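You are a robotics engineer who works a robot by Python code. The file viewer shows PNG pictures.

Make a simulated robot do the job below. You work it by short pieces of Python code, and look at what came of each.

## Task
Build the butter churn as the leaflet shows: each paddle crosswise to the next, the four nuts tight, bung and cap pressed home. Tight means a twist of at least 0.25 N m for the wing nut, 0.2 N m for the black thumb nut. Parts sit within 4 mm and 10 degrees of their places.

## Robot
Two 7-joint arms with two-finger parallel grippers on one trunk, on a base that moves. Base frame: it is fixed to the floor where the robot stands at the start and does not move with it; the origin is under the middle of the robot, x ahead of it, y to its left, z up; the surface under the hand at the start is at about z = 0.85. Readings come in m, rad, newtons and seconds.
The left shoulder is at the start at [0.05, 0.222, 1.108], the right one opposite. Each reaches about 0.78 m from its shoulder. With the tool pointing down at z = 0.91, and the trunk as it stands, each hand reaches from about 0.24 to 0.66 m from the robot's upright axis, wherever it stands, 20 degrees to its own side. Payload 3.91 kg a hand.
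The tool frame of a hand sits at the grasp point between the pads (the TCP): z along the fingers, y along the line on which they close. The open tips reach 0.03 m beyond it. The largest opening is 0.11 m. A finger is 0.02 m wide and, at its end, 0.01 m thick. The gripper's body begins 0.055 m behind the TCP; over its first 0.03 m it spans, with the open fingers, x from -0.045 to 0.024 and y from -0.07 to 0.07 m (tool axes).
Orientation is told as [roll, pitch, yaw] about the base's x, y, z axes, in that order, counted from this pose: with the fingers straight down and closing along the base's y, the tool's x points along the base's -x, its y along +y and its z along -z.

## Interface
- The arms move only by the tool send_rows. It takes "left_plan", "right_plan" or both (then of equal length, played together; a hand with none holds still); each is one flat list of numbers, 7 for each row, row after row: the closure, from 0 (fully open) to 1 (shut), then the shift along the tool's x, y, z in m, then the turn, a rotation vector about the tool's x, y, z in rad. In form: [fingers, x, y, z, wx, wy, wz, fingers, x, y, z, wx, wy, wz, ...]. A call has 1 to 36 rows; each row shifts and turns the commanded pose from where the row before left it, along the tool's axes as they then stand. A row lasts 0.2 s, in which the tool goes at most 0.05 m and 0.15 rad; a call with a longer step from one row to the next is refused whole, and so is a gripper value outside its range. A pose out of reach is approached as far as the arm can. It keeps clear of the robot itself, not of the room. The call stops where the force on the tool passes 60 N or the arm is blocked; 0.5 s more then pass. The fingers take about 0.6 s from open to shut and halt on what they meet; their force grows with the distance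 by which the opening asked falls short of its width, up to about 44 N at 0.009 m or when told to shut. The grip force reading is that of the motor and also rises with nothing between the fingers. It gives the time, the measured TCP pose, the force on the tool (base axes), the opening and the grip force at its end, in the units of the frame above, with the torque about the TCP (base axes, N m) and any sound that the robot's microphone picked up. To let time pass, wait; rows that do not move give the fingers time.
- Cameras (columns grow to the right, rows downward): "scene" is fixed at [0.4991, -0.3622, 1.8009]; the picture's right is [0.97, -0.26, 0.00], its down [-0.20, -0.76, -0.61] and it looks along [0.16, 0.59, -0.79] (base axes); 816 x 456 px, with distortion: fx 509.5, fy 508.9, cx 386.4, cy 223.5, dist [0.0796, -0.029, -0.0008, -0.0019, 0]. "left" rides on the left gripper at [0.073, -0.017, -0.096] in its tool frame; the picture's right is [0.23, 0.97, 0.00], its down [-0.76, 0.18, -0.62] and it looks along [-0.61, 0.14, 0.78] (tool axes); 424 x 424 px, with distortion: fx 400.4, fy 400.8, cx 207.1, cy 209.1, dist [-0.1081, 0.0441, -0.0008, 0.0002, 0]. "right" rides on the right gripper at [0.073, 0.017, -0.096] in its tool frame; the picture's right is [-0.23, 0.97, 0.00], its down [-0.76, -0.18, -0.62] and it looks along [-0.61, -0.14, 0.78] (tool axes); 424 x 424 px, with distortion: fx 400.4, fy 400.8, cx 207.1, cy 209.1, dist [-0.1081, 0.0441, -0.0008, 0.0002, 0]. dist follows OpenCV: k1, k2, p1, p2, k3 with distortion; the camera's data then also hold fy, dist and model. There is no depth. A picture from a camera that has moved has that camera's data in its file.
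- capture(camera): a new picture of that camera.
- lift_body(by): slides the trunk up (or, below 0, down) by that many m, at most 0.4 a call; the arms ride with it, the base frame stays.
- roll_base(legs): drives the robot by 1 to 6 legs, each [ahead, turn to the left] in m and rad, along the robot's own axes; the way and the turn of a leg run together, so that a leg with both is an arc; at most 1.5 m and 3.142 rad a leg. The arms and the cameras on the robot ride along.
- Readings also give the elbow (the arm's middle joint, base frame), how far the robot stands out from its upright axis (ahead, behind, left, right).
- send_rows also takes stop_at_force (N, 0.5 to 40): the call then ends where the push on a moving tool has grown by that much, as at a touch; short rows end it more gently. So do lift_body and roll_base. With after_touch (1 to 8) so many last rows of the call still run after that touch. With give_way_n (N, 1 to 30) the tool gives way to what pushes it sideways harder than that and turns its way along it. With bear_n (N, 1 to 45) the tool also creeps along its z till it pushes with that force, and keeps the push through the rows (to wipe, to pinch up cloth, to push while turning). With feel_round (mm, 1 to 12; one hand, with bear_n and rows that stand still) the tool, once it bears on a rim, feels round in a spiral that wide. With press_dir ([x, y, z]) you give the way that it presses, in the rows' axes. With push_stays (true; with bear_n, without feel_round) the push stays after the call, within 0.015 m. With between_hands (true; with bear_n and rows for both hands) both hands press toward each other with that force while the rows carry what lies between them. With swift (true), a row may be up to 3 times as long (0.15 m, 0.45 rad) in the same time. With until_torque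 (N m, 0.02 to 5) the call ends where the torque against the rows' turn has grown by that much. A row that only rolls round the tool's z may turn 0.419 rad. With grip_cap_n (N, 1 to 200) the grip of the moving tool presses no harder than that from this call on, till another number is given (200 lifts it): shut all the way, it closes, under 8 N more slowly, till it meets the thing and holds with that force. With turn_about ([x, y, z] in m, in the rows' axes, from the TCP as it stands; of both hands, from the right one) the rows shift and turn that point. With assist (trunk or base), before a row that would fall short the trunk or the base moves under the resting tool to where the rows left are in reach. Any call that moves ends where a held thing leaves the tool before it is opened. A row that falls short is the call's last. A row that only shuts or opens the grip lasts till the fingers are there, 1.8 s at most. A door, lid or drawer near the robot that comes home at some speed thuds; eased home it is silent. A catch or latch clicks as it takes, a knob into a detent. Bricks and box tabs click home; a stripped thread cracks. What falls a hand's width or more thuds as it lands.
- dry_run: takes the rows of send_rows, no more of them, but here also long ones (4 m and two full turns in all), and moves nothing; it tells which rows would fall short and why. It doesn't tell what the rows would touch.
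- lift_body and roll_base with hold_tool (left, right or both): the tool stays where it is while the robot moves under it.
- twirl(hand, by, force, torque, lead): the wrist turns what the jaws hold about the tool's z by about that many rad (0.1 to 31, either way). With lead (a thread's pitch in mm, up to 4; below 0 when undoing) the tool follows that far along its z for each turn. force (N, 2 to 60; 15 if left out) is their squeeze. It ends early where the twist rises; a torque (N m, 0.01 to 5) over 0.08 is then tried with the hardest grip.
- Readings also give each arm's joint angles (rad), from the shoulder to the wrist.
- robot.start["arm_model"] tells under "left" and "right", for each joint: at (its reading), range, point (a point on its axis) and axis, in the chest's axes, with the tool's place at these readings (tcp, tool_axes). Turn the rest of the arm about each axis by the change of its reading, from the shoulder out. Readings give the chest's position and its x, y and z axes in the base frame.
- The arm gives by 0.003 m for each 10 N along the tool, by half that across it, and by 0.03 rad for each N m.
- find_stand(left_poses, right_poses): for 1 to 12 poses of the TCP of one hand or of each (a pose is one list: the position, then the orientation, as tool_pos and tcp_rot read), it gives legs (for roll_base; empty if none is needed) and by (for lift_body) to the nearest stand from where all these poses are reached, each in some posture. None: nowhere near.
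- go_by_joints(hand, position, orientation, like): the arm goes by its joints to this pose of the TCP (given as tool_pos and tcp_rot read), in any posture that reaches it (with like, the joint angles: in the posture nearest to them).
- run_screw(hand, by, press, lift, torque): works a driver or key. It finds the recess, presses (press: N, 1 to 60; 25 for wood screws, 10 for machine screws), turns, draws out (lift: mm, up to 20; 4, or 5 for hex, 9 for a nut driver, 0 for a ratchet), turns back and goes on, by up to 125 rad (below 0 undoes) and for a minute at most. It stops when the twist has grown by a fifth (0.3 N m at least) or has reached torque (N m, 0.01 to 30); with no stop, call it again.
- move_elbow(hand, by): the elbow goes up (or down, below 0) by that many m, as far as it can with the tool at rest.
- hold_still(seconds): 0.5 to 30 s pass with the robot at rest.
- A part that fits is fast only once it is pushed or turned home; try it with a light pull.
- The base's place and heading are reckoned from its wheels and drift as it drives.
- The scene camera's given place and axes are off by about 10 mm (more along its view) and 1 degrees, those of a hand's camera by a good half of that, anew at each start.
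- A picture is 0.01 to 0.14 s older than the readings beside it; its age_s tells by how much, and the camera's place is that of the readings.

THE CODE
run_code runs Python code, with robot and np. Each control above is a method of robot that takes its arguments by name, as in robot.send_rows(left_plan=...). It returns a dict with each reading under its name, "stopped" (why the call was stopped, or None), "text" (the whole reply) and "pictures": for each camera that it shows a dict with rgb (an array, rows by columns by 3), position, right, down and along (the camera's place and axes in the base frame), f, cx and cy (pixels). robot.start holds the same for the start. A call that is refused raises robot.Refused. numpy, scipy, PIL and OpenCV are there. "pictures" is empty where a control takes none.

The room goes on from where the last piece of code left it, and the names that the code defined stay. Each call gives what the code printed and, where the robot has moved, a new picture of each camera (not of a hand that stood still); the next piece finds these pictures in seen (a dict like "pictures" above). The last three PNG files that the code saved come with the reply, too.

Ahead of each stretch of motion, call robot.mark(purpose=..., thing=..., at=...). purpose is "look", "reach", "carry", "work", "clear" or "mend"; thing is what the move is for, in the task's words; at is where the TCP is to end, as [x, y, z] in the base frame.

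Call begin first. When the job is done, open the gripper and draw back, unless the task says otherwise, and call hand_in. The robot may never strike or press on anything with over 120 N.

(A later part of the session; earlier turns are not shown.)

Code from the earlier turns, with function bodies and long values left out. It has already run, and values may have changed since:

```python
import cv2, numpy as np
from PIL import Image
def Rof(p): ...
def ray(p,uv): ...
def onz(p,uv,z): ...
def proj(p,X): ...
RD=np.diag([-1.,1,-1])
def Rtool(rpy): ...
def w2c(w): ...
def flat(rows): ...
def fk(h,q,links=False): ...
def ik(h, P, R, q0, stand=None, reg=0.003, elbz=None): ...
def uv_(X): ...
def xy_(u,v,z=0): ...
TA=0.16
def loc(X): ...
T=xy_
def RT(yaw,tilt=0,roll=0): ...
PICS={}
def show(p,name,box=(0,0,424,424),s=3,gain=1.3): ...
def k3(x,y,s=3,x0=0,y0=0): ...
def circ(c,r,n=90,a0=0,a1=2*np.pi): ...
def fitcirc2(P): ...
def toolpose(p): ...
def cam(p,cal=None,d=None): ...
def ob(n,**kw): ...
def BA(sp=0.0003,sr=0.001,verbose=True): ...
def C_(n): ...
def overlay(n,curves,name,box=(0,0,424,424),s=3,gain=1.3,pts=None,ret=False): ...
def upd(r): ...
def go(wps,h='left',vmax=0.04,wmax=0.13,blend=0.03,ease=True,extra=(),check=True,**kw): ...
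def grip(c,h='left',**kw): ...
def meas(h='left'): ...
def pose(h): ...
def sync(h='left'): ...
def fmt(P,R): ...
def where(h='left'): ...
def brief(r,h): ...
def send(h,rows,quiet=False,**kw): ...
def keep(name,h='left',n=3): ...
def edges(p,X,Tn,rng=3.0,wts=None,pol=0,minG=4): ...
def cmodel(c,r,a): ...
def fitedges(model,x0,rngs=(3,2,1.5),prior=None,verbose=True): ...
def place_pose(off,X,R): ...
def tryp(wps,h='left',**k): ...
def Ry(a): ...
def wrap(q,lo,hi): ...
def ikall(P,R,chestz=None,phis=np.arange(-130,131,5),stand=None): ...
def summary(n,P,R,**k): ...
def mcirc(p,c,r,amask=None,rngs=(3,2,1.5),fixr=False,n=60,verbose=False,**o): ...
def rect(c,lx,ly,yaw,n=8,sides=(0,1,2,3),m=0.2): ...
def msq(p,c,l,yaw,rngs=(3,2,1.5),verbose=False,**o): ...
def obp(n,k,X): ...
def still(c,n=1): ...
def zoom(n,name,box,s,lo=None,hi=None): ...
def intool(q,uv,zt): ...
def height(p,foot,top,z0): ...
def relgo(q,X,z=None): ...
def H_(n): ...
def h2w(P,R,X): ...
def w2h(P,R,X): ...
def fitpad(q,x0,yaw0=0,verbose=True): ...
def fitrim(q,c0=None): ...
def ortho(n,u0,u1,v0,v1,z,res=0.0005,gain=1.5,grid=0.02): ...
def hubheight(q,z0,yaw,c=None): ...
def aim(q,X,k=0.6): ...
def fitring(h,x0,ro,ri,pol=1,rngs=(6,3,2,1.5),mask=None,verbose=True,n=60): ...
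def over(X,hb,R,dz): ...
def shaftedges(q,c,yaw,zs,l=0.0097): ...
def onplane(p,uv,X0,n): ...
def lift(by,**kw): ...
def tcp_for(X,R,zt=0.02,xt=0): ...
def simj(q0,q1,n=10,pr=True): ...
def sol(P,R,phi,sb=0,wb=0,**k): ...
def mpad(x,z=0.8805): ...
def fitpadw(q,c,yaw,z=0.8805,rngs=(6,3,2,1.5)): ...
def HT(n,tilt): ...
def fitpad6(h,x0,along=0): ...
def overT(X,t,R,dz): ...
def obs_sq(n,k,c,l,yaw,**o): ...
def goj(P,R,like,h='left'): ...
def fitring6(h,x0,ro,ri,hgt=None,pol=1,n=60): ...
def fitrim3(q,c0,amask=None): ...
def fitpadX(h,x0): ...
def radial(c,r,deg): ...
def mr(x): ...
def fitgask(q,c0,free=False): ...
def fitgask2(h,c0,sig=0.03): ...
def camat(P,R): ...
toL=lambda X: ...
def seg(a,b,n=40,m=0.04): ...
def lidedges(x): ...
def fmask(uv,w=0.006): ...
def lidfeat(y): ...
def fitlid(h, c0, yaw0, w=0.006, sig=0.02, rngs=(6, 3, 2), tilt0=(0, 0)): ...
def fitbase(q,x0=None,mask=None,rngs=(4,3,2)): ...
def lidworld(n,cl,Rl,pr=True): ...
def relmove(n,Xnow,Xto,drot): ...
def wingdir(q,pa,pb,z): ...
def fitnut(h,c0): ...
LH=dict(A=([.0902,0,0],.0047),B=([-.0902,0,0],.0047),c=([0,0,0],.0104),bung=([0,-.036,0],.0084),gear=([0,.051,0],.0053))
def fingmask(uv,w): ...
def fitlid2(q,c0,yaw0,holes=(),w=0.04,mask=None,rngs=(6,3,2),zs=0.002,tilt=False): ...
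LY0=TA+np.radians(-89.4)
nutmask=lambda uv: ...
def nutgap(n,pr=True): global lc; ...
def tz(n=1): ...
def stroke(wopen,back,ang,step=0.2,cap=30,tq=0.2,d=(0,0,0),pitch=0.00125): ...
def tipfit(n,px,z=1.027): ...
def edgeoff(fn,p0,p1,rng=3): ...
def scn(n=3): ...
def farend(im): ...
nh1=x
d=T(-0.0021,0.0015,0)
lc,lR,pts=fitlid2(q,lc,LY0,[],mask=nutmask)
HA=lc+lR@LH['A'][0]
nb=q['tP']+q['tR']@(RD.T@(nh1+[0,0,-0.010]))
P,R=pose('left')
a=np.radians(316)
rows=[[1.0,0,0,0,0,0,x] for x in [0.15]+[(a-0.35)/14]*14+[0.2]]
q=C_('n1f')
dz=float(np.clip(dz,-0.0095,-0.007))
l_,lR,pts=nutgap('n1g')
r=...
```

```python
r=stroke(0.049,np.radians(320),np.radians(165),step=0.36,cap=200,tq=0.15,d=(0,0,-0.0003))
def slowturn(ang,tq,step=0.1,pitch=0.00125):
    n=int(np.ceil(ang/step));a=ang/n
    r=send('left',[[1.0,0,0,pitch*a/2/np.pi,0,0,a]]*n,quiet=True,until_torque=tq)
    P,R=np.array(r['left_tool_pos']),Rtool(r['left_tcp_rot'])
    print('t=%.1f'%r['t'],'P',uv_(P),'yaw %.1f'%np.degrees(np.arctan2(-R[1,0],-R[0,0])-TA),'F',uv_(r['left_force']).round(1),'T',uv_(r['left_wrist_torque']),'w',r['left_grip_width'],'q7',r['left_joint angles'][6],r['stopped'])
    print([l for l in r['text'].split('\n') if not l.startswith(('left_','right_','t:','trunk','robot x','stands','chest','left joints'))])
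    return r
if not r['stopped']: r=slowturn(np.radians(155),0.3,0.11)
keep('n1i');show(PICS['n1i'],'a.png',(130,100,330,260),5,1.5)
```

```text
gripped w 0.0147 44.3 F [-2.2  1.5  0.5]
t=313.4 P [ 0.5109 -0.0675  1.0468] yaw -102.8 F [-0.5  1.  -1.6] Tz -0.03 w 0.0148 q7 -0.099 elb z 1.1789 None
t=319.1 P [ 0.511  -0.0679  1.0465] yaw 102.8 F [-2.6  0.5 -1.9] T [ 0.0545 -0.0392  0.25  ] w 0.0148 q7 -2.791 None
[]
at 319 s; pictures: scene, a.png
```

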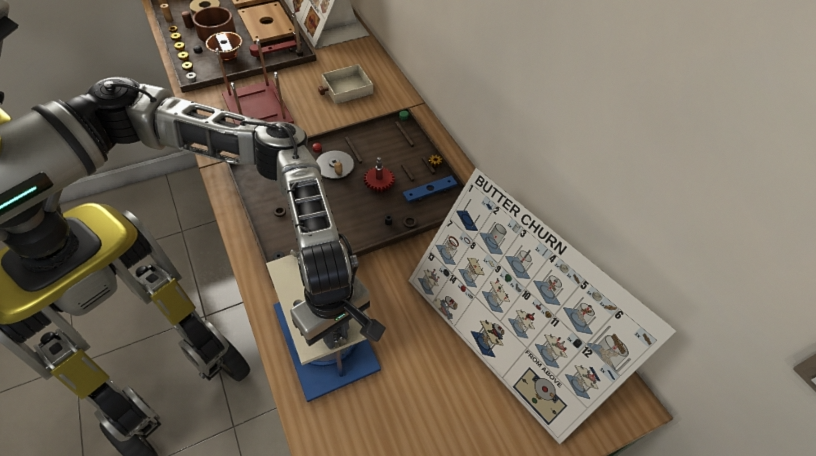

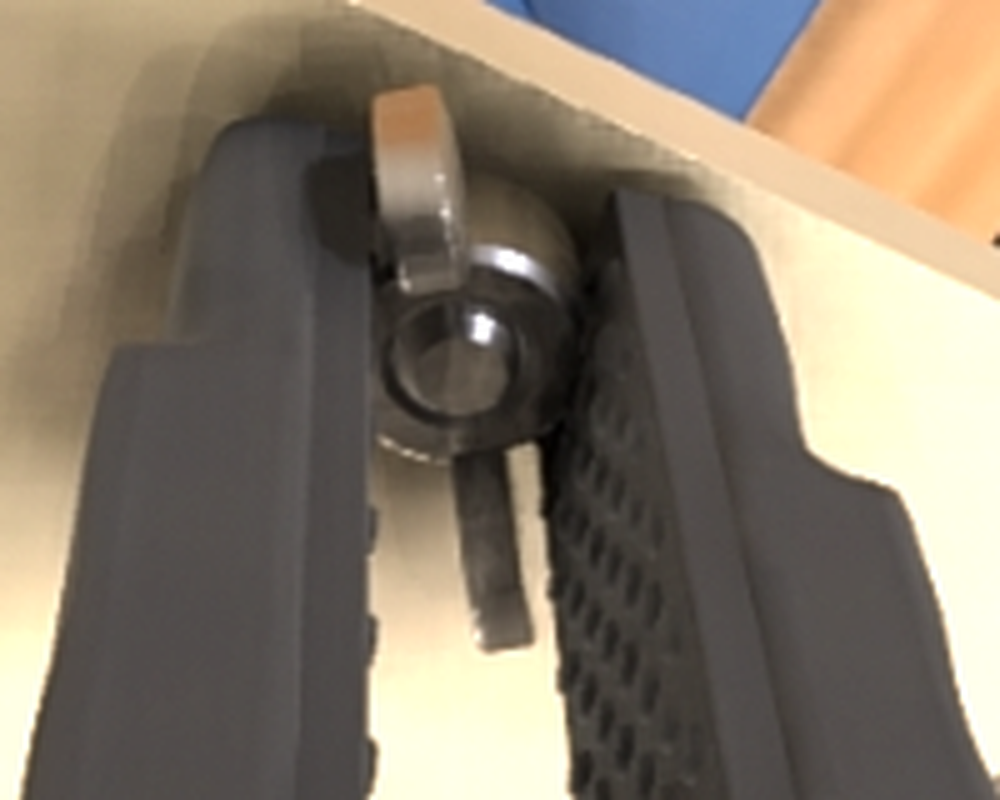

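```python
send('left',[[w2c(0.023),0,0,-0.0005,0,0,0]]+[[w2c(0.023),0,0,0,0,0,-0.3]]*3,quiet=True)
send('left',still(1.0,1))
r=slowturn(np.radians(57),0.36,0.06)
keep('n1j');show(PICS['n1j'],'a.png',(130,100,330,260),5,1.5)
```

```text
t=321.7 left F [0.7 1.8 1.8] T [ 0.02 -0.01 -0.05] w 0.0149 gf 44.3 elb [0.53 0.22 1.19] q [1.499, 0.487, -1.285, 1.098, 1.395, -1.759, -1.899] chest z 1.2017 stopped: None
t=324.4 P [ 0.5109 -0.0681  1.0503] yaw 136.0 F [ 0.9 -1.5  0.2] T [0.0229 0.0166 0.02  ] w 0.0148 q7 -2.213 stopped in row 6 (left hand): the torque grew by the amount asked; the commanded pose is now the measured one
['stopped in row 6 (left hand): the torque grew by the amount asked; the commanded pose is now the measured one']
at 324 s; pictures: scene, left, a.png
```

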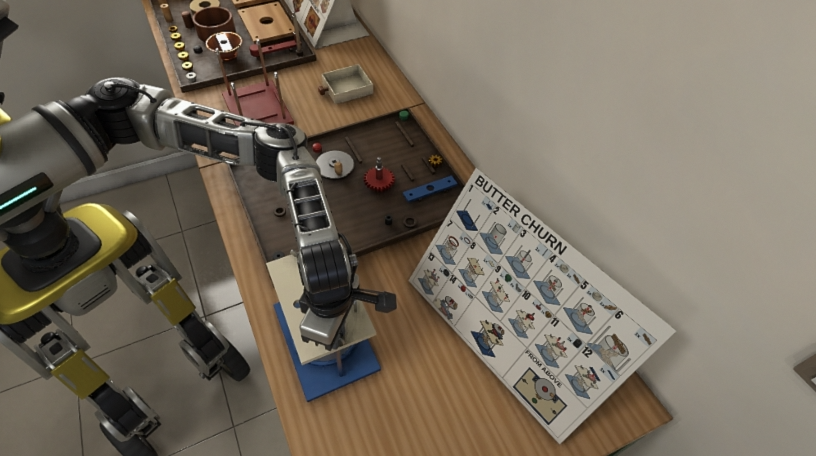

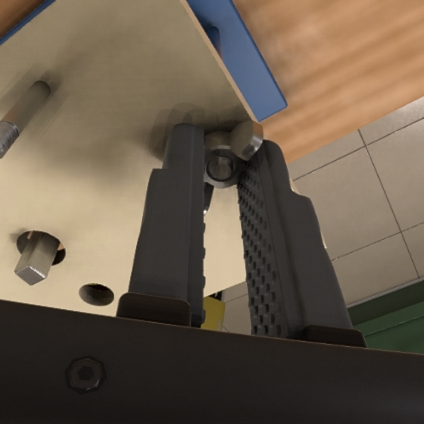

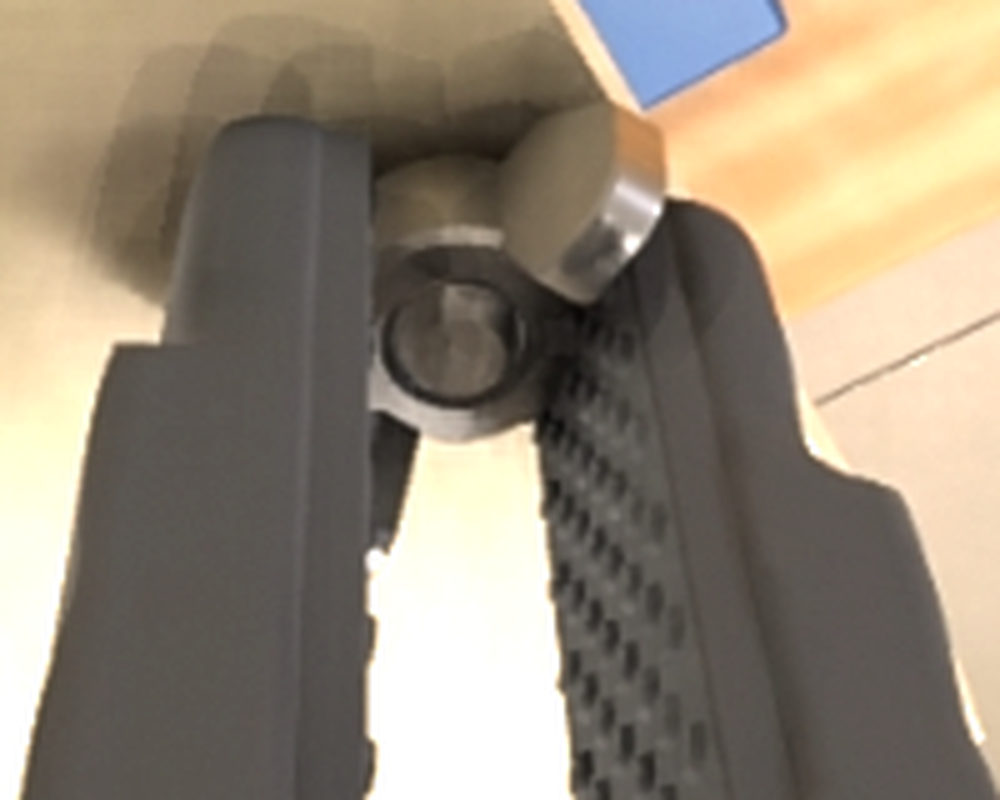

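```python
r=slowturn(0.15,0.55,0.05)
```

```text
t=325.7 P [ 0.5116 -0.0671  1.0496] yaw 128.5 F [-0.3 -0.6  0.9] T [-0.036  -0.0347  0.38  ] w 0.0151 q7 -2.342 None
[]
at 326 s; pictures: scene, left
```

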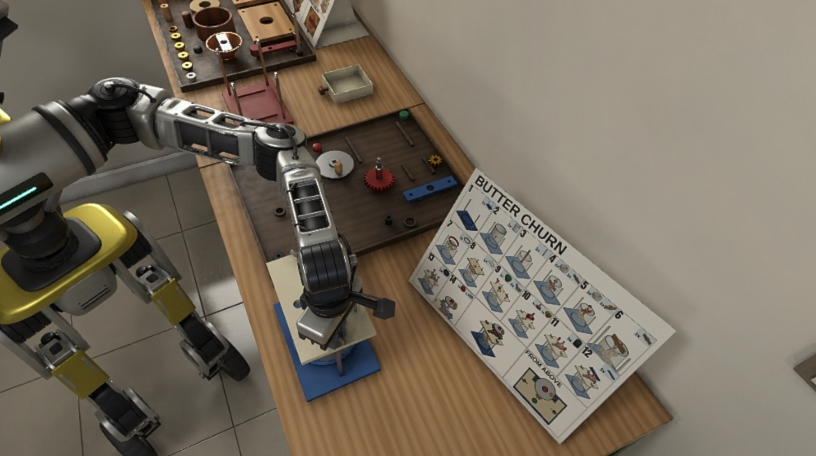

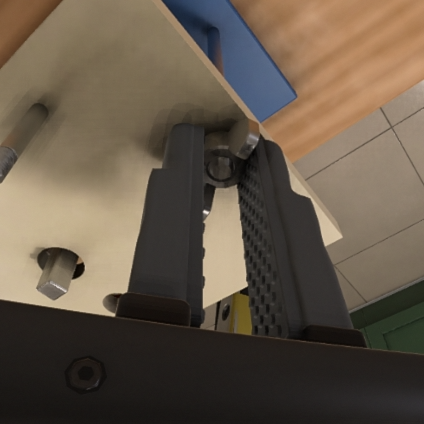

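```python
P,R=pose('left')
robot.mark(purpose='clear',thing='wing nut',at=list(P+[0,0,0.04]))
r=send('left',still(w2c(0.032),1),quiet=True)
RN=T(.5095,.1117,1.027);Rt=RT(-54,0);Pt=np.array([RN[0],RN[1],1.0485])
robot.mark(purpose='reach',thing='wing nut',at=list(Pt))
c=w2c(0.032)
r=go([(P+[0,0,0.04],R,c),(T(.508,-.01,1.10),RT(-175,0),c),(T(.508,.06,1.10),RT(-110,0),c),(Pt+[0,0,0.04],Rt,c),(Pt+[0,0,0.003],Rt,c,0.012)],blend=0.015,wmax=0.145)
keep('n2n');q=C_('n2n');show(PICS['n2n'],'a.png',(130,100,330,260),5,1.3)
ct,rt=tipfit('n2n',tuple(proj(q,RN)));print(uv_(ct),rt,'in hand',RD@q['tR'].T@(ct-q['tP']))
```

```text
t=332.2 left F [ 0.2  0.1 -0.5] T [-0.06  0.01 -0.03] w 0.0322 gf 0.1 elb [0.6  0.38 1.19] q [1.525, 1.098, -1.351, 1.932, 1.614, -1.745, 1.009] chest z 1.1924 stopped: None
   cmd  [0.5095 0.1117 1.0515] roll 0.00 tilt -0.00 yaw -54.00
   read [0.5103 0.1109 1.0503] roll 0.00 tilt -0.00 yaw -53.97
   cam  [0.5097 0.1114 1.05  ] roll -0.06 tilt 0.15 yaw -53.95
[0.5091 0.1126 1.027 ] 0.002965793422917256 in hand [-0.0013  0.0002 -0.023 ]
at 332 s; pictures: scene, left, a.png
```

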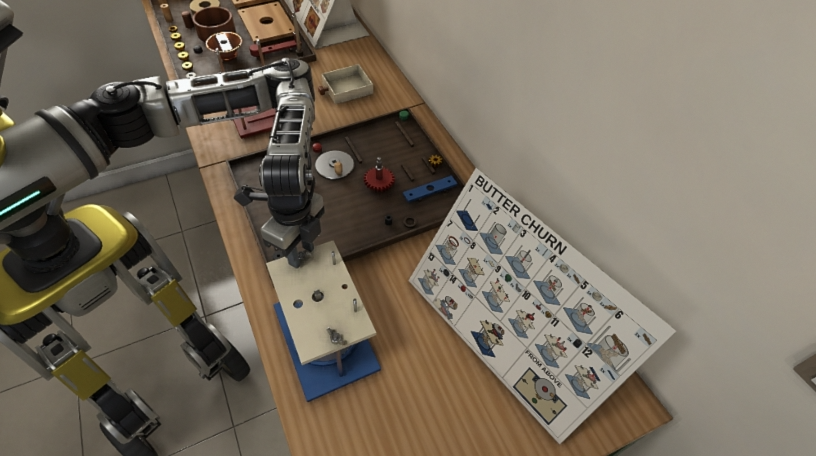

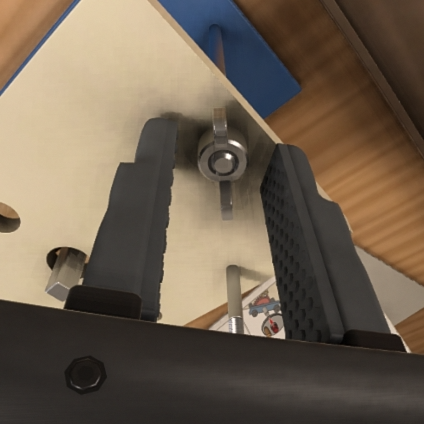

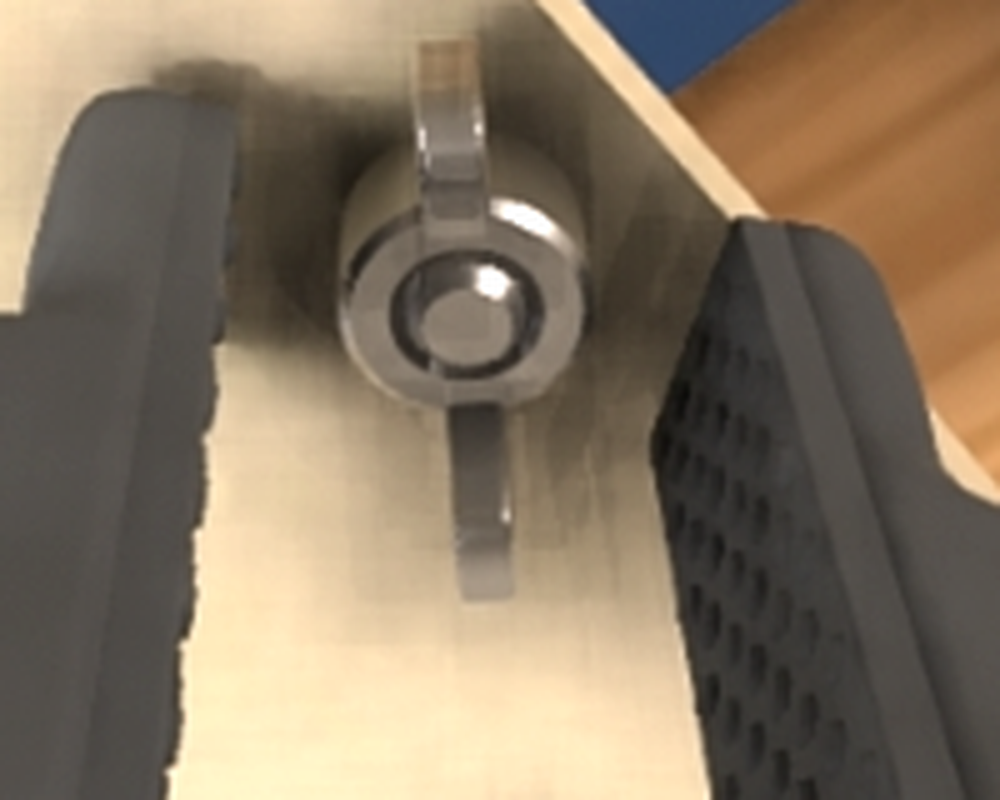

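```python
robot.mark(purpose='work',thing='wing nut',at=list(Pt))
send('left',[[w2c(0.02),0.0012,0.0002,0.002,0,0,0],[1.0,0,0,0,0,0,0],[1.0,0,0,0,0,0,0]])
r=slowturn(1.9,0.38,0.06)
keep('n2o');show(PICS['n2o'],'a.png',(130,100,330,260),5,1.3)
```

```text
t=332.8 left F [-0.3 -1.1  4.6] T [-0.   -0.01  0.  ] w 0.015 gf 43.9 elb [0.6  0.39 1.19] q [1.524, 1.101, -1.351, 1.939, 1.611, -1.742, 1.011] chest z 1.1925 stopped: None
t=337.5 P [0.5093 0.1134 1.0498] yaw -82.3 F [ 0.6 -0.8  0.2] T [-0.0656 -0.0299  0.05  ] w 0.015 q7 0.52 stopped in row 10 (left hand): the torque grew by the amount asked; the commanded pose is now the measured one
['stopped in row 10 (left hand): the torque grew by the amount asked; the commanded pose is now the measured one']
at 338 s; pictures: scene, left, a.png
```

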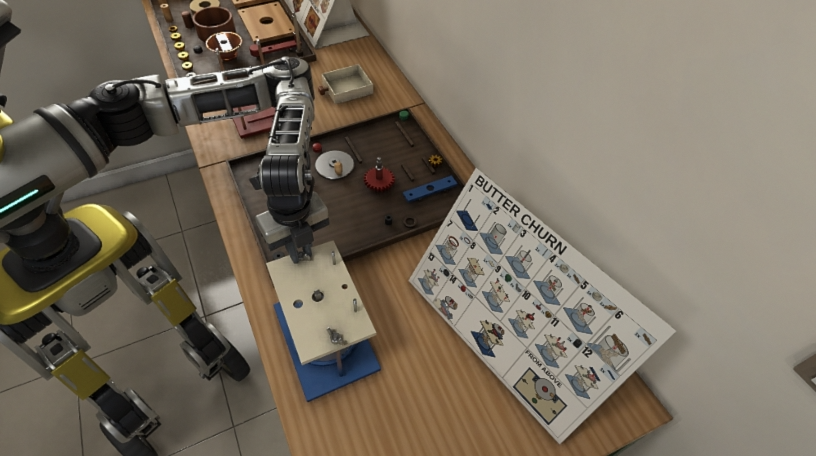

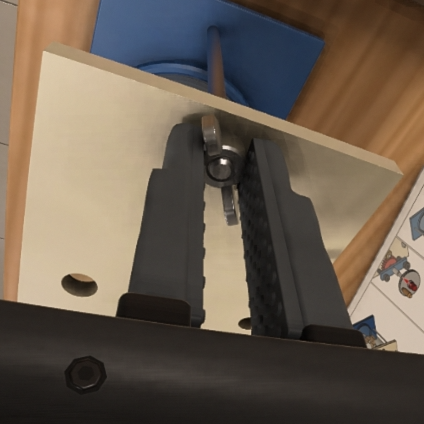

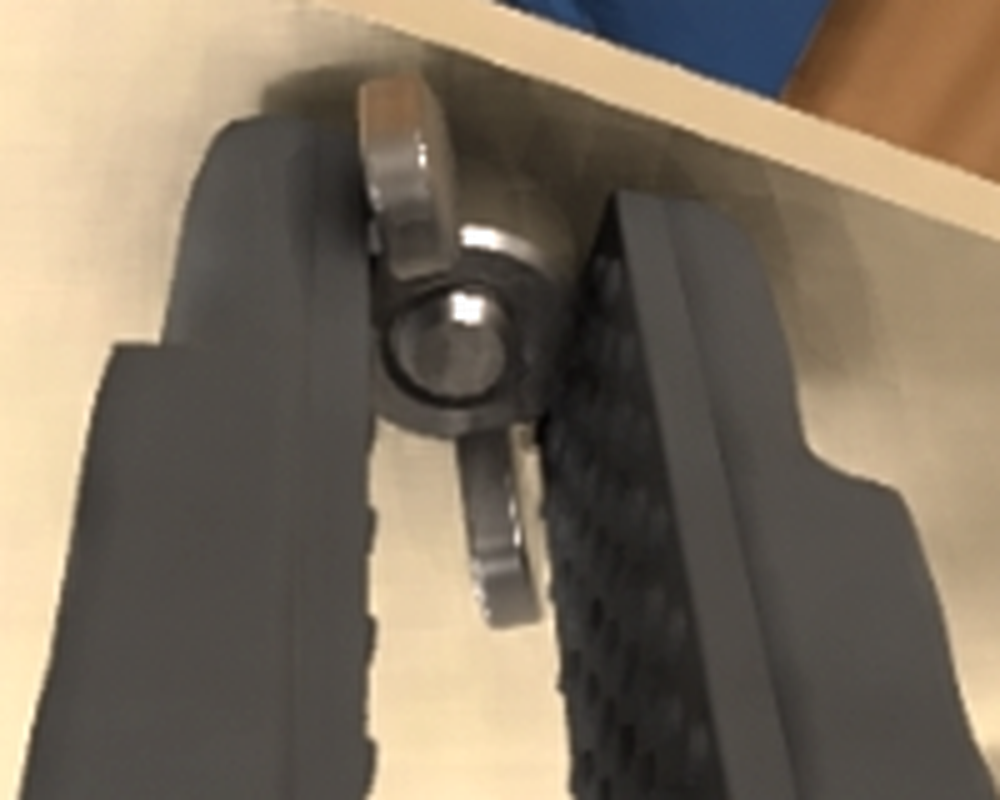

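```python
def views(X,hwm=0.03,dmax=0.45,names=None,gain=1.5,size=300,cols=4,file='a.png',maxn=12):
    ims=[];info=[]
    for n in (names or list(PICS)):
        q=C_(n);d=(X-q['position'])@q['along']
        if d<0.03 or d>dmax: continue
        Xc=(X-q['position'])@Rof(q)
        if np.abs(Xc[:2]).max()>0.7*Xc[2]: continue
        uv=proj(q,X)
        if 8<uv[0]<416 and 8<uv[1]<292+0.12*uv[0]:
            hw=int(hwm*400/d);x0,y0=int(round(uv[0]))-hw,int(round(uv[1]))-hw
            im=cv2.getRectSubPix(q['rgb'],(2*hw,2*hw),(x0+hw-0.5,y0+hw-0.5))
            im=cv2.resize(np.clip(im.astype(float)*gain,0,255).astype(np.uint8),(size,size),interpolation=cv2.INTER_CUBIC);cv2.putText(im,n,(4,16),0,0.6,(0,255,0),1);ims.append(im);info.append((n,x0,y0,round(size/2/hw,3),round(d,3)))
    o=np.argsort([i[4] for i in info])[:maxn];ims=[ims[i] for i in o];info=[info[i] for i in o];print(info)
    while len(ims)%cols: ims.append(np.zeros((size,size,3),np.uint8))
    Image.fromarray(np.vstack([np.hstack(ims[i:i+cols]) for i in range(0,len(ims),cols)])).save(file);return info
BU=T(.930,.555,.875)
inf=views(BU,0.045,0.6,size=400,cols=3,maxn=6)
show(robot.capture(camera='scene')['pictures']['scene'],'b.png',(375,95,435,145),14,1.3)
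```

```text
[('jar_g', 306, 172, 3.125, np.float64(0.279)), ('s2', 287, 125, 3.774, np.float64(0.338)), ('p3_0', 335, 246, 4.878, np.float64(0.435)), ('s1', 275, 241, 5.882, np.float64(0.521))]
at 338 s; pictures: a.png, b.png
```

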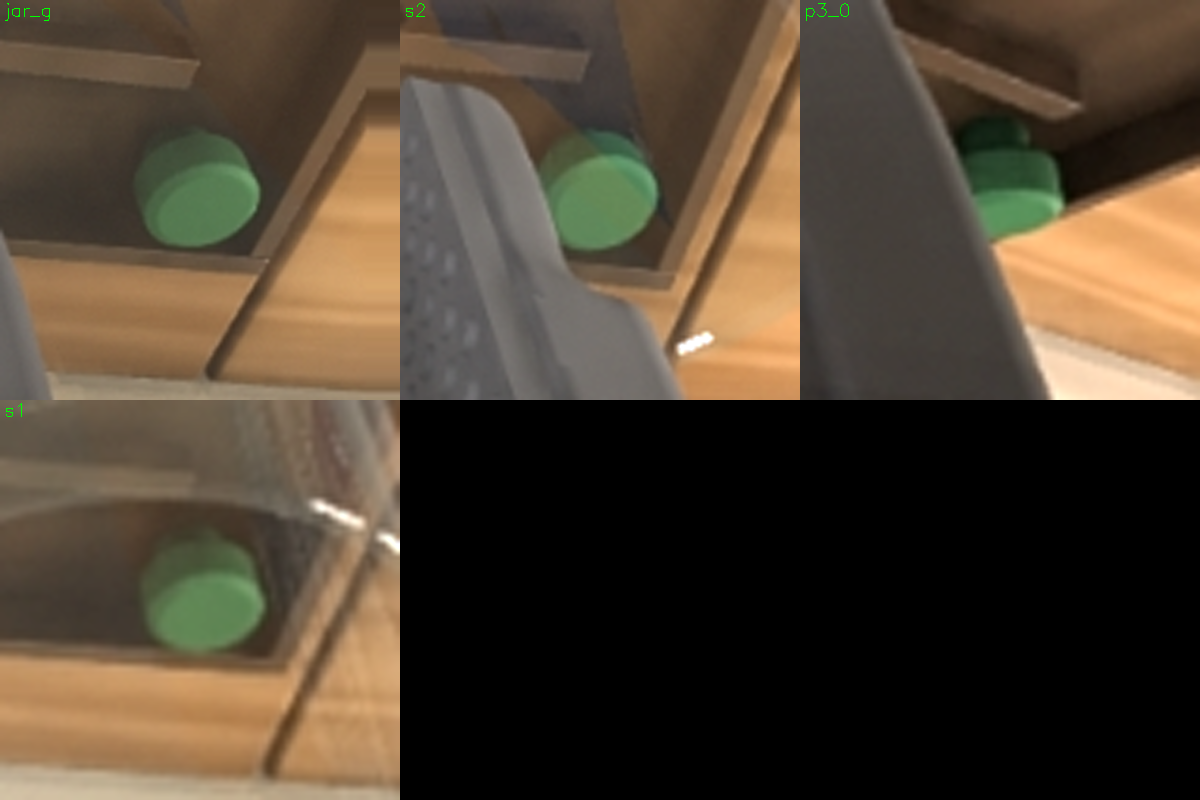

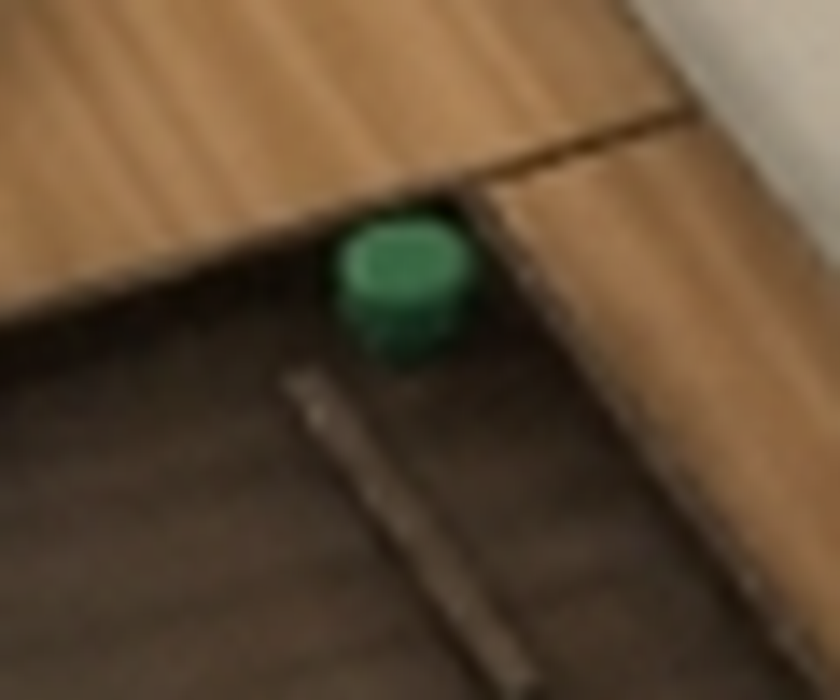

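```python
P,R=pose('left')
Rp=RT(8,25);Pp=tcp_for(T(.927,.553,.877),Rp,0.022)
wps=[(P+[0,0,0.045],R,w2c(0.03)),(T(.70,.34,1.07),RT(-35,10),w2c(0.04)),(Pp+T(-0.02,-0.005,0.08),Rp,w2c(0.04)),(Pp+T(-0.003,0,0.028),Rp,w2c(0.04),0.02)]
if tryp(wps+[(Pp,Rp,w2c(0.04))]):
    robot.mark(purpose='clear',thing='wing nut',at=list(P+[0,0,0.045]))
    r=send('left',still(w2c(0.03),1),quiet=True)
    robot.mark(purpose='reach',thing='bung',at=list(Pp))
    r=go(wps)
    keep('ba');show(PICS['ba'],'a.png',s=2.5,gain=1.2)
    show(robot.capture(camera='scene')['pictures']['scene'],'b.png',(250,220,400,400),6,1.0);print(farend(scn()))
```

```text
21 every row is in reach
t=342.4 left F [-0.1  0.1  0. ] T [0.01 0.02 0.04] w 0.0399 gf 0.0 elb [0.56 0.55 1.18] q [1.513, 1.689, -1.995, 0.75, 1.798, -0.841, 0.328] chest z 1.1873 stopped: None
   cmd  [0.9148 0.5517 0.9249] roll -0.00 tilt 25.00 yaw 8.00
   read [0.9163 0.5518 0.9255] roll 0.06 tilt 24.87 yaw 7.96
   cam  [0.9136 0.5516 0.9247] roll 0.03 tilt 24.74 yaw 7.90
[np.float64(0.25), np.float64(0.3)]
at 342 s; pictures: scene, left, a.png, b.png
```

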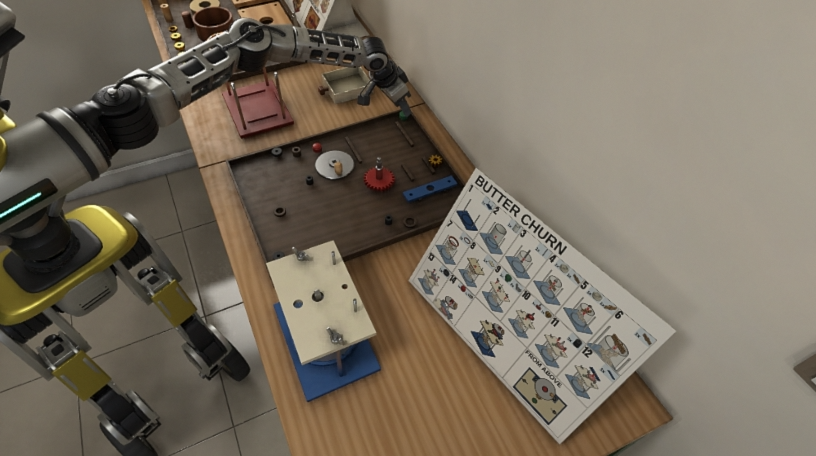

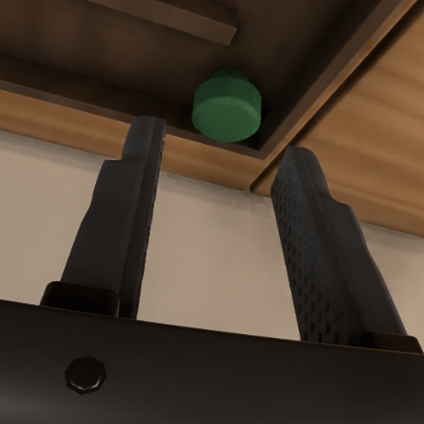

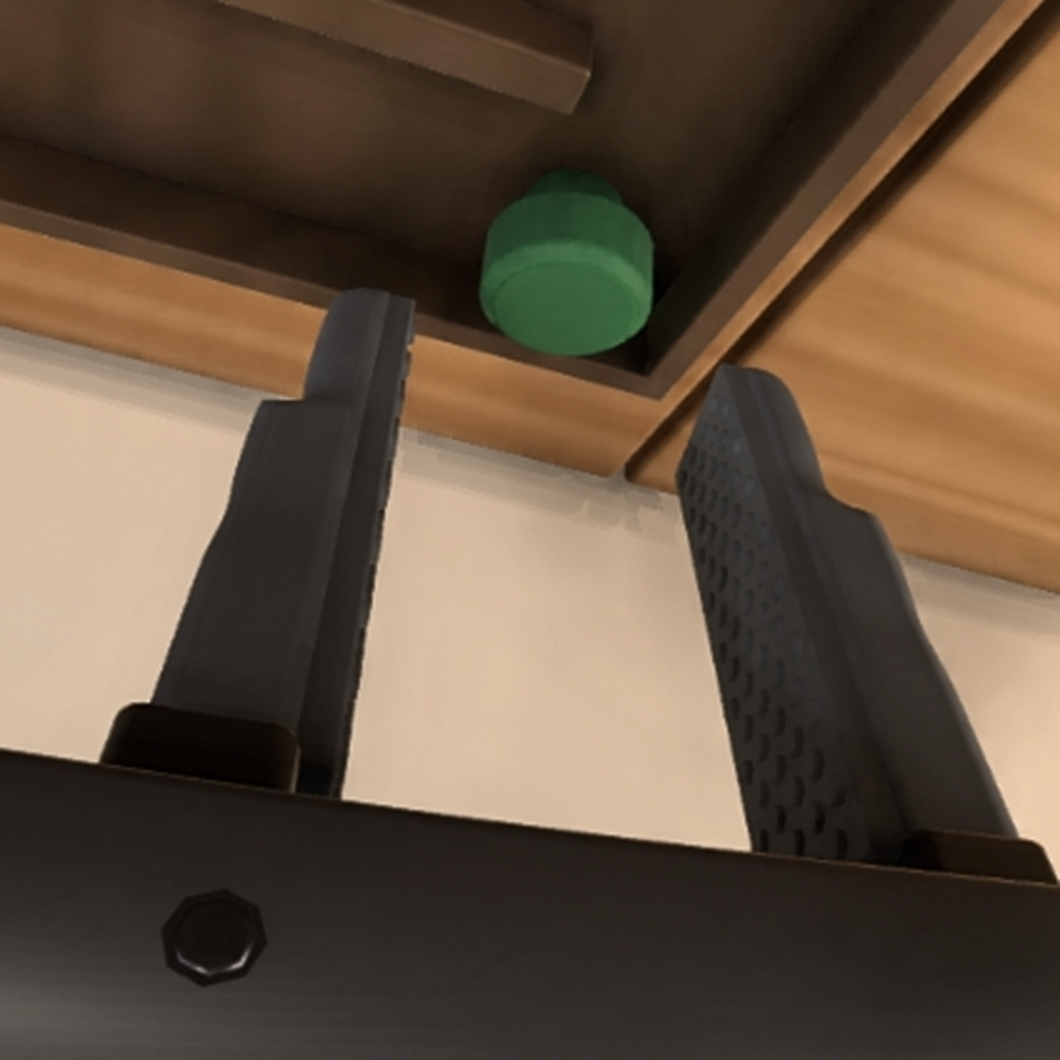

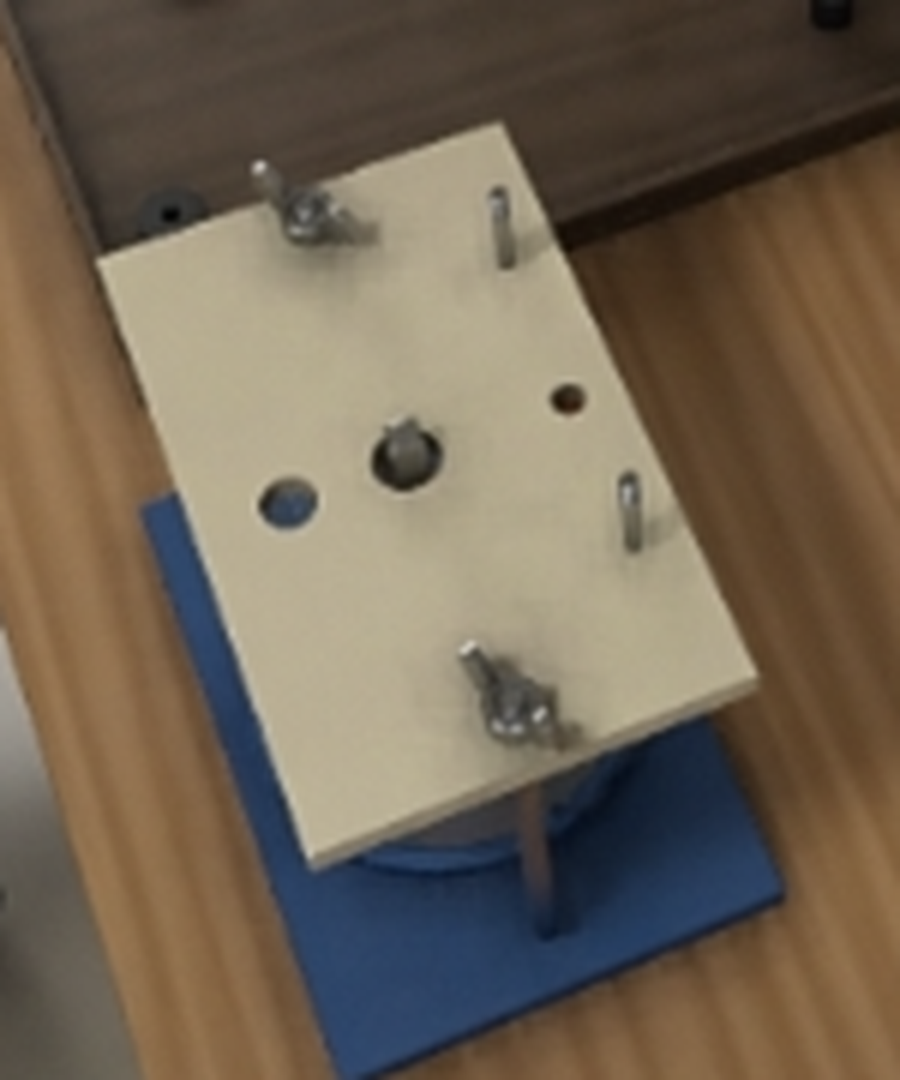

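```python
q=C_('ba');GW=[-1,2,-1]
def viewang(q,c): d=np.array(c)-q['position'];return np.arctan2(d[1],d[0])
def sil(q,c,r,z0,z1,n=8):
    """silhouette lines of an upright cylinder"""
    d=np.array(c)[:2]-q['position'][:2];D=np.linalg.norm(d);a=np.arctan2(d[1],d[0]);b=np.arccos(min(r/D,0.999));X=[];Tn=[]
    for s in(1,-1):
        an=a+np.pi+s*b;zs=np.linspace(z0,z1,n)
        X.append(np.c_[np.full(n,c[0]+r*np.cos(an)),np.full(n,c[1]+r*np.sin(an)),zs]);Tn.append(np.tile([0,0,float(s)],(n,1)))
    return np.vstack(X),np.vstack(Tn)
def bungm(q,x):
    c=x[:2];rh,rs,zt,zh,zb=x[2:7];a0=viewang(q,[*c,0]);near=a0+np.pi+np.radians(np.linspace(-60,60,16));far=a0+np.radians(np.linspace(-50,50,16));o=dict(wts=GW,minG=2)
    return [(q,*cmodel([*c,zb],rs,near),o),(q,*cmodel([*c,zh],rh,np.r_[near[:4]-0.3,near[-4:]+0.3]),o),(q,*cmodel([*c,zh],rh,near[5:11]),dict(minG=0.7)),(q,*sil(q,c,rh,zh+0.002,zt-0.003),o),(q,*cmodel([*c,zt],rh-0.0015,far),o),(q,*cmodel([*c,zt],rh-0.0015,near),dict(minG=0.7))]
c0=onz(q,k3(568,308,2.5),0.882);print(uv_(c0))
x0=[c0[0],c0[1],0.012,0.008,0.882,0.869,0.8565]
x,pts=fitedges(lambda x:bungm(q,x),x0,rngs=(5,3,2,1.5),prior=lambda x:np.array([(x[6]-0.8565)/1e-4,(x[3]-0.008)/3e-4]));print(uv_([x[0],x[1],0]),x[2:]);bx=x
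overlay('ba',[m[1] for m in bungm(q,x)],'a.png',(180,55,280,165),9,2.0,pts=pts)
for z in (0.870,0.872,0.874): print('rim',z,[uv_(onz(q,k3(*p,2.5),z)) for p in ((648,377),(0,203),(950,0),(661,398))])
print('rim foot',[uv_(onz(q,k3(*p,2.5),0.8565)) for p in ((0,132),(655,303),(870,0))])
```

```text
[0.9262 0.5545 0.882 ]
   fit n=64 med|e|=0.18
[0.9016 0.5457 0.    ] [0.0097 0.008  0.904  0.8956 0.8565]
rim 0.87 [array([0.9511, 0.5792, 0.87  ]), array([0.9545, 0.4691, 0.87  ]), array([0.8704, 0.5775, 0.87  ]), array([0.9558, 0.5841, 0.87  ])]
rim 0.872 [array([0.9486, 0.578 , 0.872 ]), array([0.9519, 0.47  , 0.872 ]), array([0.8695, 0.5764, 0.872 ]), array([0.9532, 0.5829, 0.872 ])]
rim 0.874 [array([0.9461, 0.5768, 0.874 ]), array([0.9494, 0.4709, 0.874 ]), array([0.8685, 0.5753, 0.874 ]), array([0.9506, 0.5816, 0.874 ])]
rim foot [array([0.954 , 0.4646, 0.8565]), array([0.9471, 0.5782, 0.8565]), array([0.8813, 0.5762, 0.8565])]
at 342 s; pictures: a.png
```

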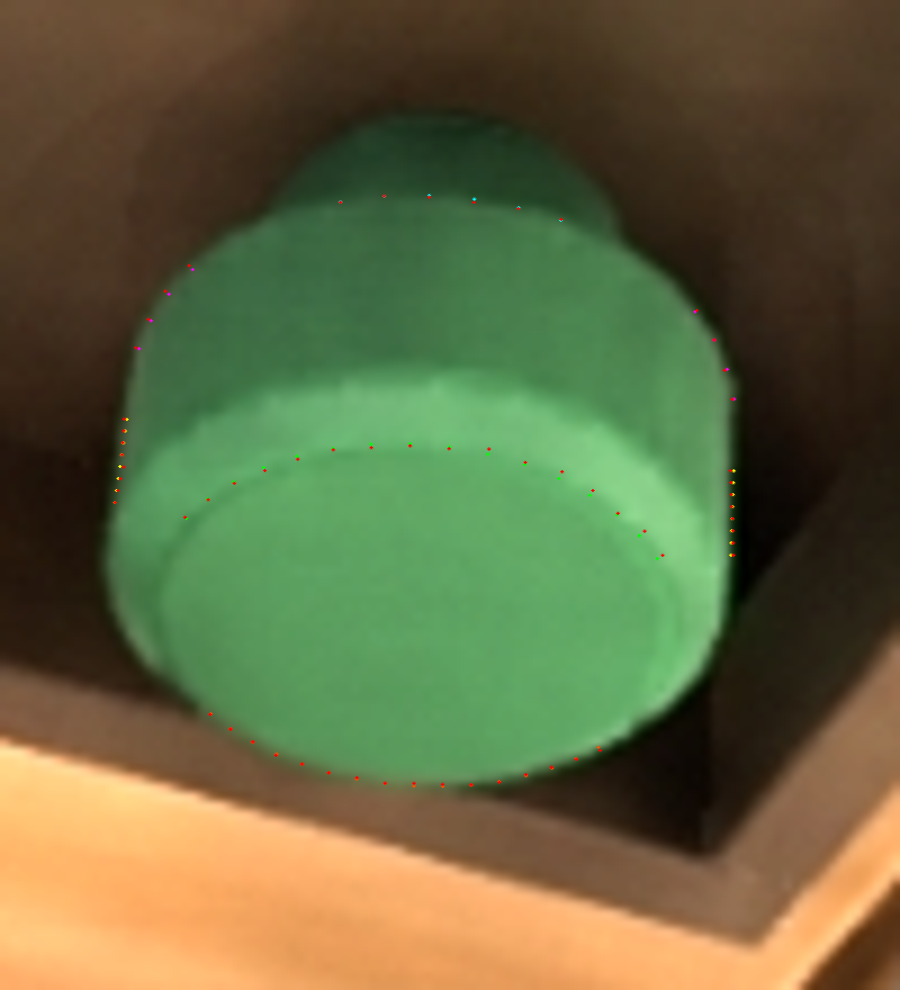

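```python
pb=k3(420,615,9,180,55)
obs=[('ba',pb),('jar_g',k3(204,212,3.125,306,172)),('s2',k3(603-400,212,3.774,287,125)),('s1',k3(208,617-400,5.882,275,241))]
for z in (0.876,0.878,0.880,0.882,0.884): print(z,[uv_(onz(C_(n),p,z))[:2] for n,p in obs])
for zt in (0.878,0.880,0.882):
    s=(q['position'][2]-zt)/(q['position'][2]-bx[4]);c=onz(q,pb,zt);a0=viewang(q,c)
    e=k3(440,112,9,180,55)
    zs=np.arange(0.85,0.87,0.0002);out=[]
    for rs in (0.007,0.008):
        vv=proj(q,np.c_[np.full(len(zs),c[0]-rs*np.cos(a0)),np.full(len(zs),c[1]-rs*np.sin(a0)),zs])[:,1];out.append(zs[np.argmin(np.abs(vv-e[1]))])
    print(zt,uv_(c),'rh',bx[2]*s,'head h',(bx[4]-bx[5])*s,'stem bottom z',out)
```

```text
0.876 [array([0.9332, 0.5566]), array([0.9322, 0.556 ]), array([0.9323, 0.5563]), array([0.9326, 0.557 ])]
0.878 [array([0.9309, 0.5559]), array([0.9305, 0.5546]), array([0.9311, 0.5553]), array([0.9305, 0.5559])]
0.88 [array([0.9286, 0.5551]), array([0.9288, 0.5532]), array([0.9299, 0.5543]), array([0.9284, 0.5548])]
0.882 [array([0.9263, 0.5543]), array([0.9271, 0.5517]), array([0.9286, 0.5533]), array([0.9262, 0.5538])]
0.884 [array([0.924 , 0.5535]), array([0.9254, 0.5503]), array([0.9274, 0.5523]), array([0.9241, 0.5527])]
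0.878 [0.9309 0.5559 0.878 ] rh 0.013155111126494666 head h 0.011494915832824628 stem bottom z [np.float64(0.8557999999999993), np.float64(0.8567999999999992)]
0.88 [0.9286 0.5551 0.88  ] rh 0.012886365346380848 head h 0.011260086184246943 stem bottom z [np.float64(0.858399999999999), np.float64(0.8593999999999989)]
0.882 [0.9263 0.5543 0.882 ] rh 0.012617619566267032 head h 0.01102525653566926 stem bottom z [np.float64(0.8609999999999988), np.float64(0.8619999999999987)]
at 342 s; pictures: none, as the robot has not moved
```

```python
h=H_('ba');w=PICS['ba']['w']
def onY(h,px,Y):
    d=ray(h,px)[0];o=np.array(h['position']);return o+d*(Y-o[1])/d[1]
def onX(h,px,X):
    d=ray(h,px)[0];o=np.array(h['position']);return o+d*(X-o[0])/d[0]
for p in ((720,367),(678,470),(679,490),(700,590),(752,848),(775,570)): print(p,onY(h,k3(*p,2.5),w/2))
for p in ((720,367),(745,369),(765,371),(785,390),(803,435),(828,498),(868,514),(414,299),(390,292),(350,289),(332,303),(318,340),(303,400),(262,401)): print(p,onX(h,k3(*p,2.5),-0.009))
show(PICS['ba'],'a.png',(255,135,365,245),9,2.5)
```

```text
(720, 367) [-0.0106  0.0199 -0.0271]
(678, 470) [ 0.0067  0.0199 -0.0274]
(679, 490) [ 0.0076  0.0199 -0.0239]
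(700, 590) [ 0.0076  0.0199 -0.0033]
(752, 848) [0.0078 0.0199 0.0334]
(775, 570) [-0.009   0.0199  0.0115]
(720, 367) [-0.009   0.0211 -0.0303]
(745, 369) [-0.009   0.0249 -0.0313]
(765, 371) [-0.009  0.028 -0.032]
(785, 390) [-0.009   0.03   -0.0277]
(803, 435) [-0.009   0.0299 -0.0168]
(828, 498) [-0.009   0.0299 -0.0036]
(868, 514) [-0.009   0.0345 -0.0019]
(414, 299) [-0.009  -0.0208 -0.0315]
(390, 292) [-0.009  -0.024  -0.0321]
(350, 289) [-0.009  -0.0291 -0.0306]
(332, 303) [-0.009  -0.0307 -0.0259]
(318, 340) [-0.009  -0.0309 -0.0162]
(303, 400) [-0.009  -0.0304 -0.003 ]
(262, 401) [-0.009  -0.0344 -0.0014]
at 342 s; pictures: a.png
```

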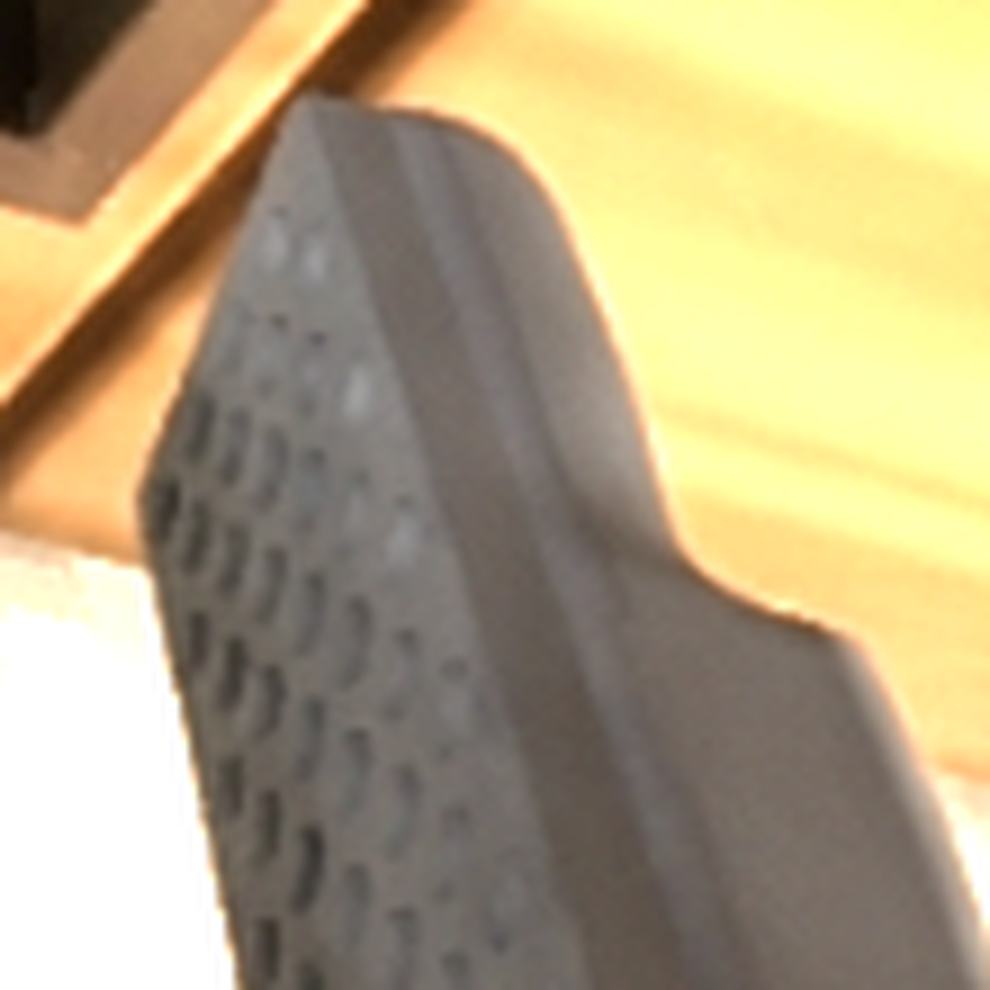

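```python
BU=T(.9303,.5557,.8785)
gx=np.linspace(-.0095,.0095,20);gy=np.linspace(0,.0105,8)
def depth(psi,tl,D,wo=0.030,mh=0.001,mv=0.0007):
    R=RT(psi,tl);M=R@RD.T;Xd=T(np.cos(np.radians(psi)),np.sin(np.radians(psi)),0)
    pts_=np.array([[x,s*(wo/2+y),-.0305+max(0,y-.0075)*0.6] for x in gx for y in gy for s in(1,-1)])@M.T
    corner=M@[-.0095,0,-.0305];P=np.array([BU[0],BU[1],0])-Xd*D-corner   # corner at z=0
    Q=np.array([uv_(p) for p in pts_+P]);over=(Q[:,0]>.9492-mh)|(Q[:,1]>.5777-mh)
    zc=max(.8665-0.002,(.872+mv-Q[over,2].min()) if over.any() else 0)
    P=P+[0,0,zc];start=zc+D*np.tan(np.radians(tl))
    Wp=P-R[:,2]*0.19;dist=np.linalg.norm(Wp-(T(.299,.4075,1.1875)))
    return .8765-start,dist,P
for tl in (25,30,35,40):
    print(tl,[(psi,round(depth(psi,tl,0.003)[0]*1000,1),round(depth(psi,tl,0.003)[1],3)) for psi in (8,20,30,35,40,45)])
```

```text
25 [(8, np.float64(2.4), np.float64(0.572)), (20, np.float64(3.2), np.float64(0.573)), (30, np.float64(4.9), np.float64(0.576)), (35, np.float64(6.1), np.float64(0.58)), (40, np.float64(6.2), np.float64(0.583)), (45, np.float64(5.4), np.float64(0.587))]
30 [(8, np.float64(2.1), np.float64(0.557)), (20, np.float64(2.8), np.float64(0.557)), (30, np.float64(5.1), np.float64(0.562)), (35, np.float64(6.1), np.float64(0.566)), (40, np.float64(6.6), np.float64(0.57)), (45, np.float64(5.6), np.float64(0.575))]
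35 [(8, np.float64(1.7), np.float64(0.543)), (20, np.float64(2.4), np.float64(0.543)), (30, np.float64(4.9), np.float64(0.549)), (35, np.float64(6.6), np.float64(0.554)), (40, np.float64(7.4), np.float64(0.559)), (45, np.float64(5.9), np.float64(0.565))]
40 [(8, np.float64(1.3), np.float64(0.53)), (20, np.float64(2.0), np.float64(0.531)), (30, np.float64(4.6), np.float64(0.538)), (35, np.float64(6.5), np.float64(0.543)), (40, np.float64(7.7), np.float64(0.549)), (45, np.float64(6.4), np.float64(0.556))]
at 342 s; pictures: none, as the robot has not moved
```

```python
dd,dist,Pp=depth(37,28,0.0035);Rp=RT(37,28);print(dd,dist,uv_(Pp))
Pa=aim(q,Pp,0.5)
r=go([(Pa+[0,0,0.022],Rp,w2c(0.033),0.01),(Pa+[0,0,0.011],Rp,w2c(0.031),0.004)],blend=0,ease=False,wmax=0.1)
keep('bb');q=C_('bb')
def bungm(q,c,stem=False,M=np.eye(3)):
    c=np.array(c);a0=viewang(q,c);near=a0+np.pi+np.radians(np.linspace(-70,70,20));far=a0+np.radians(np.linspace(-50,50,16));o=dict(wts=GW,minG=2)
    L=[(q,*cmodel(c-[0,0,0.0114],0.0131,near),dict(minG=0.7)),(q,*sil(q,c,0.0131,c[2]-0.009,c[2]-0.003),o),(q,*cmodel(c,0.0111,far),o),(q,*cmodel(c,0.0111,near),dict(minG=0.7))]
    return L
x,pts=fitedges(lambda x:bungm(q,x),BU,rngs=(6,4,2,1.5),prior=lambda x:np.array([(x[2]-.8785)/0.001*0.3]));print(uv_(x),'tP',uv_(q['tP']),'want rel',uv_(Pp-BU),'have',uv_(q['tP']-x));bq=x
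overlay('bb',[m[1] for m in bungm(q,x)],'a.png',(130,60,330,220),5,1.8,pts=pts)
```

```text
0.006489442325044892 0.5723904308796388 [0.9228 0.55   0.8995]
t=344.4 left F [1.4 0.2 0.7] T [0.02 0.04 0.03] w 0.0312 gf 0.0 elb [0.58 0.51 1.17] q [1.358, 1.52, -2.011, 0.613, 1.698, -0.881, 0.97] chest z 1.1873 stopped: None
   cmd  [0.9233 0.5501 0.9106] roll -0.00 tilt 28.00 yaw 37.00
   read [0.9239 0.5513 0.9116] roll -0.06 tilt 28.07 yaw 36.96
   cam  [0.9226 0.551  0.9124] roll -0.02 tilt 28.07 yaw 36.85
   fit n=71 med|e|=0.35
[0.9307 0.5554 0.8808] tP [0.9226 0.551  0.9124] want rel [-0.0075 -0.0057  0.021 ] have [-0.008  -0.0044  0.0316]
at 344 s; pictures: scene, left, a.png
```

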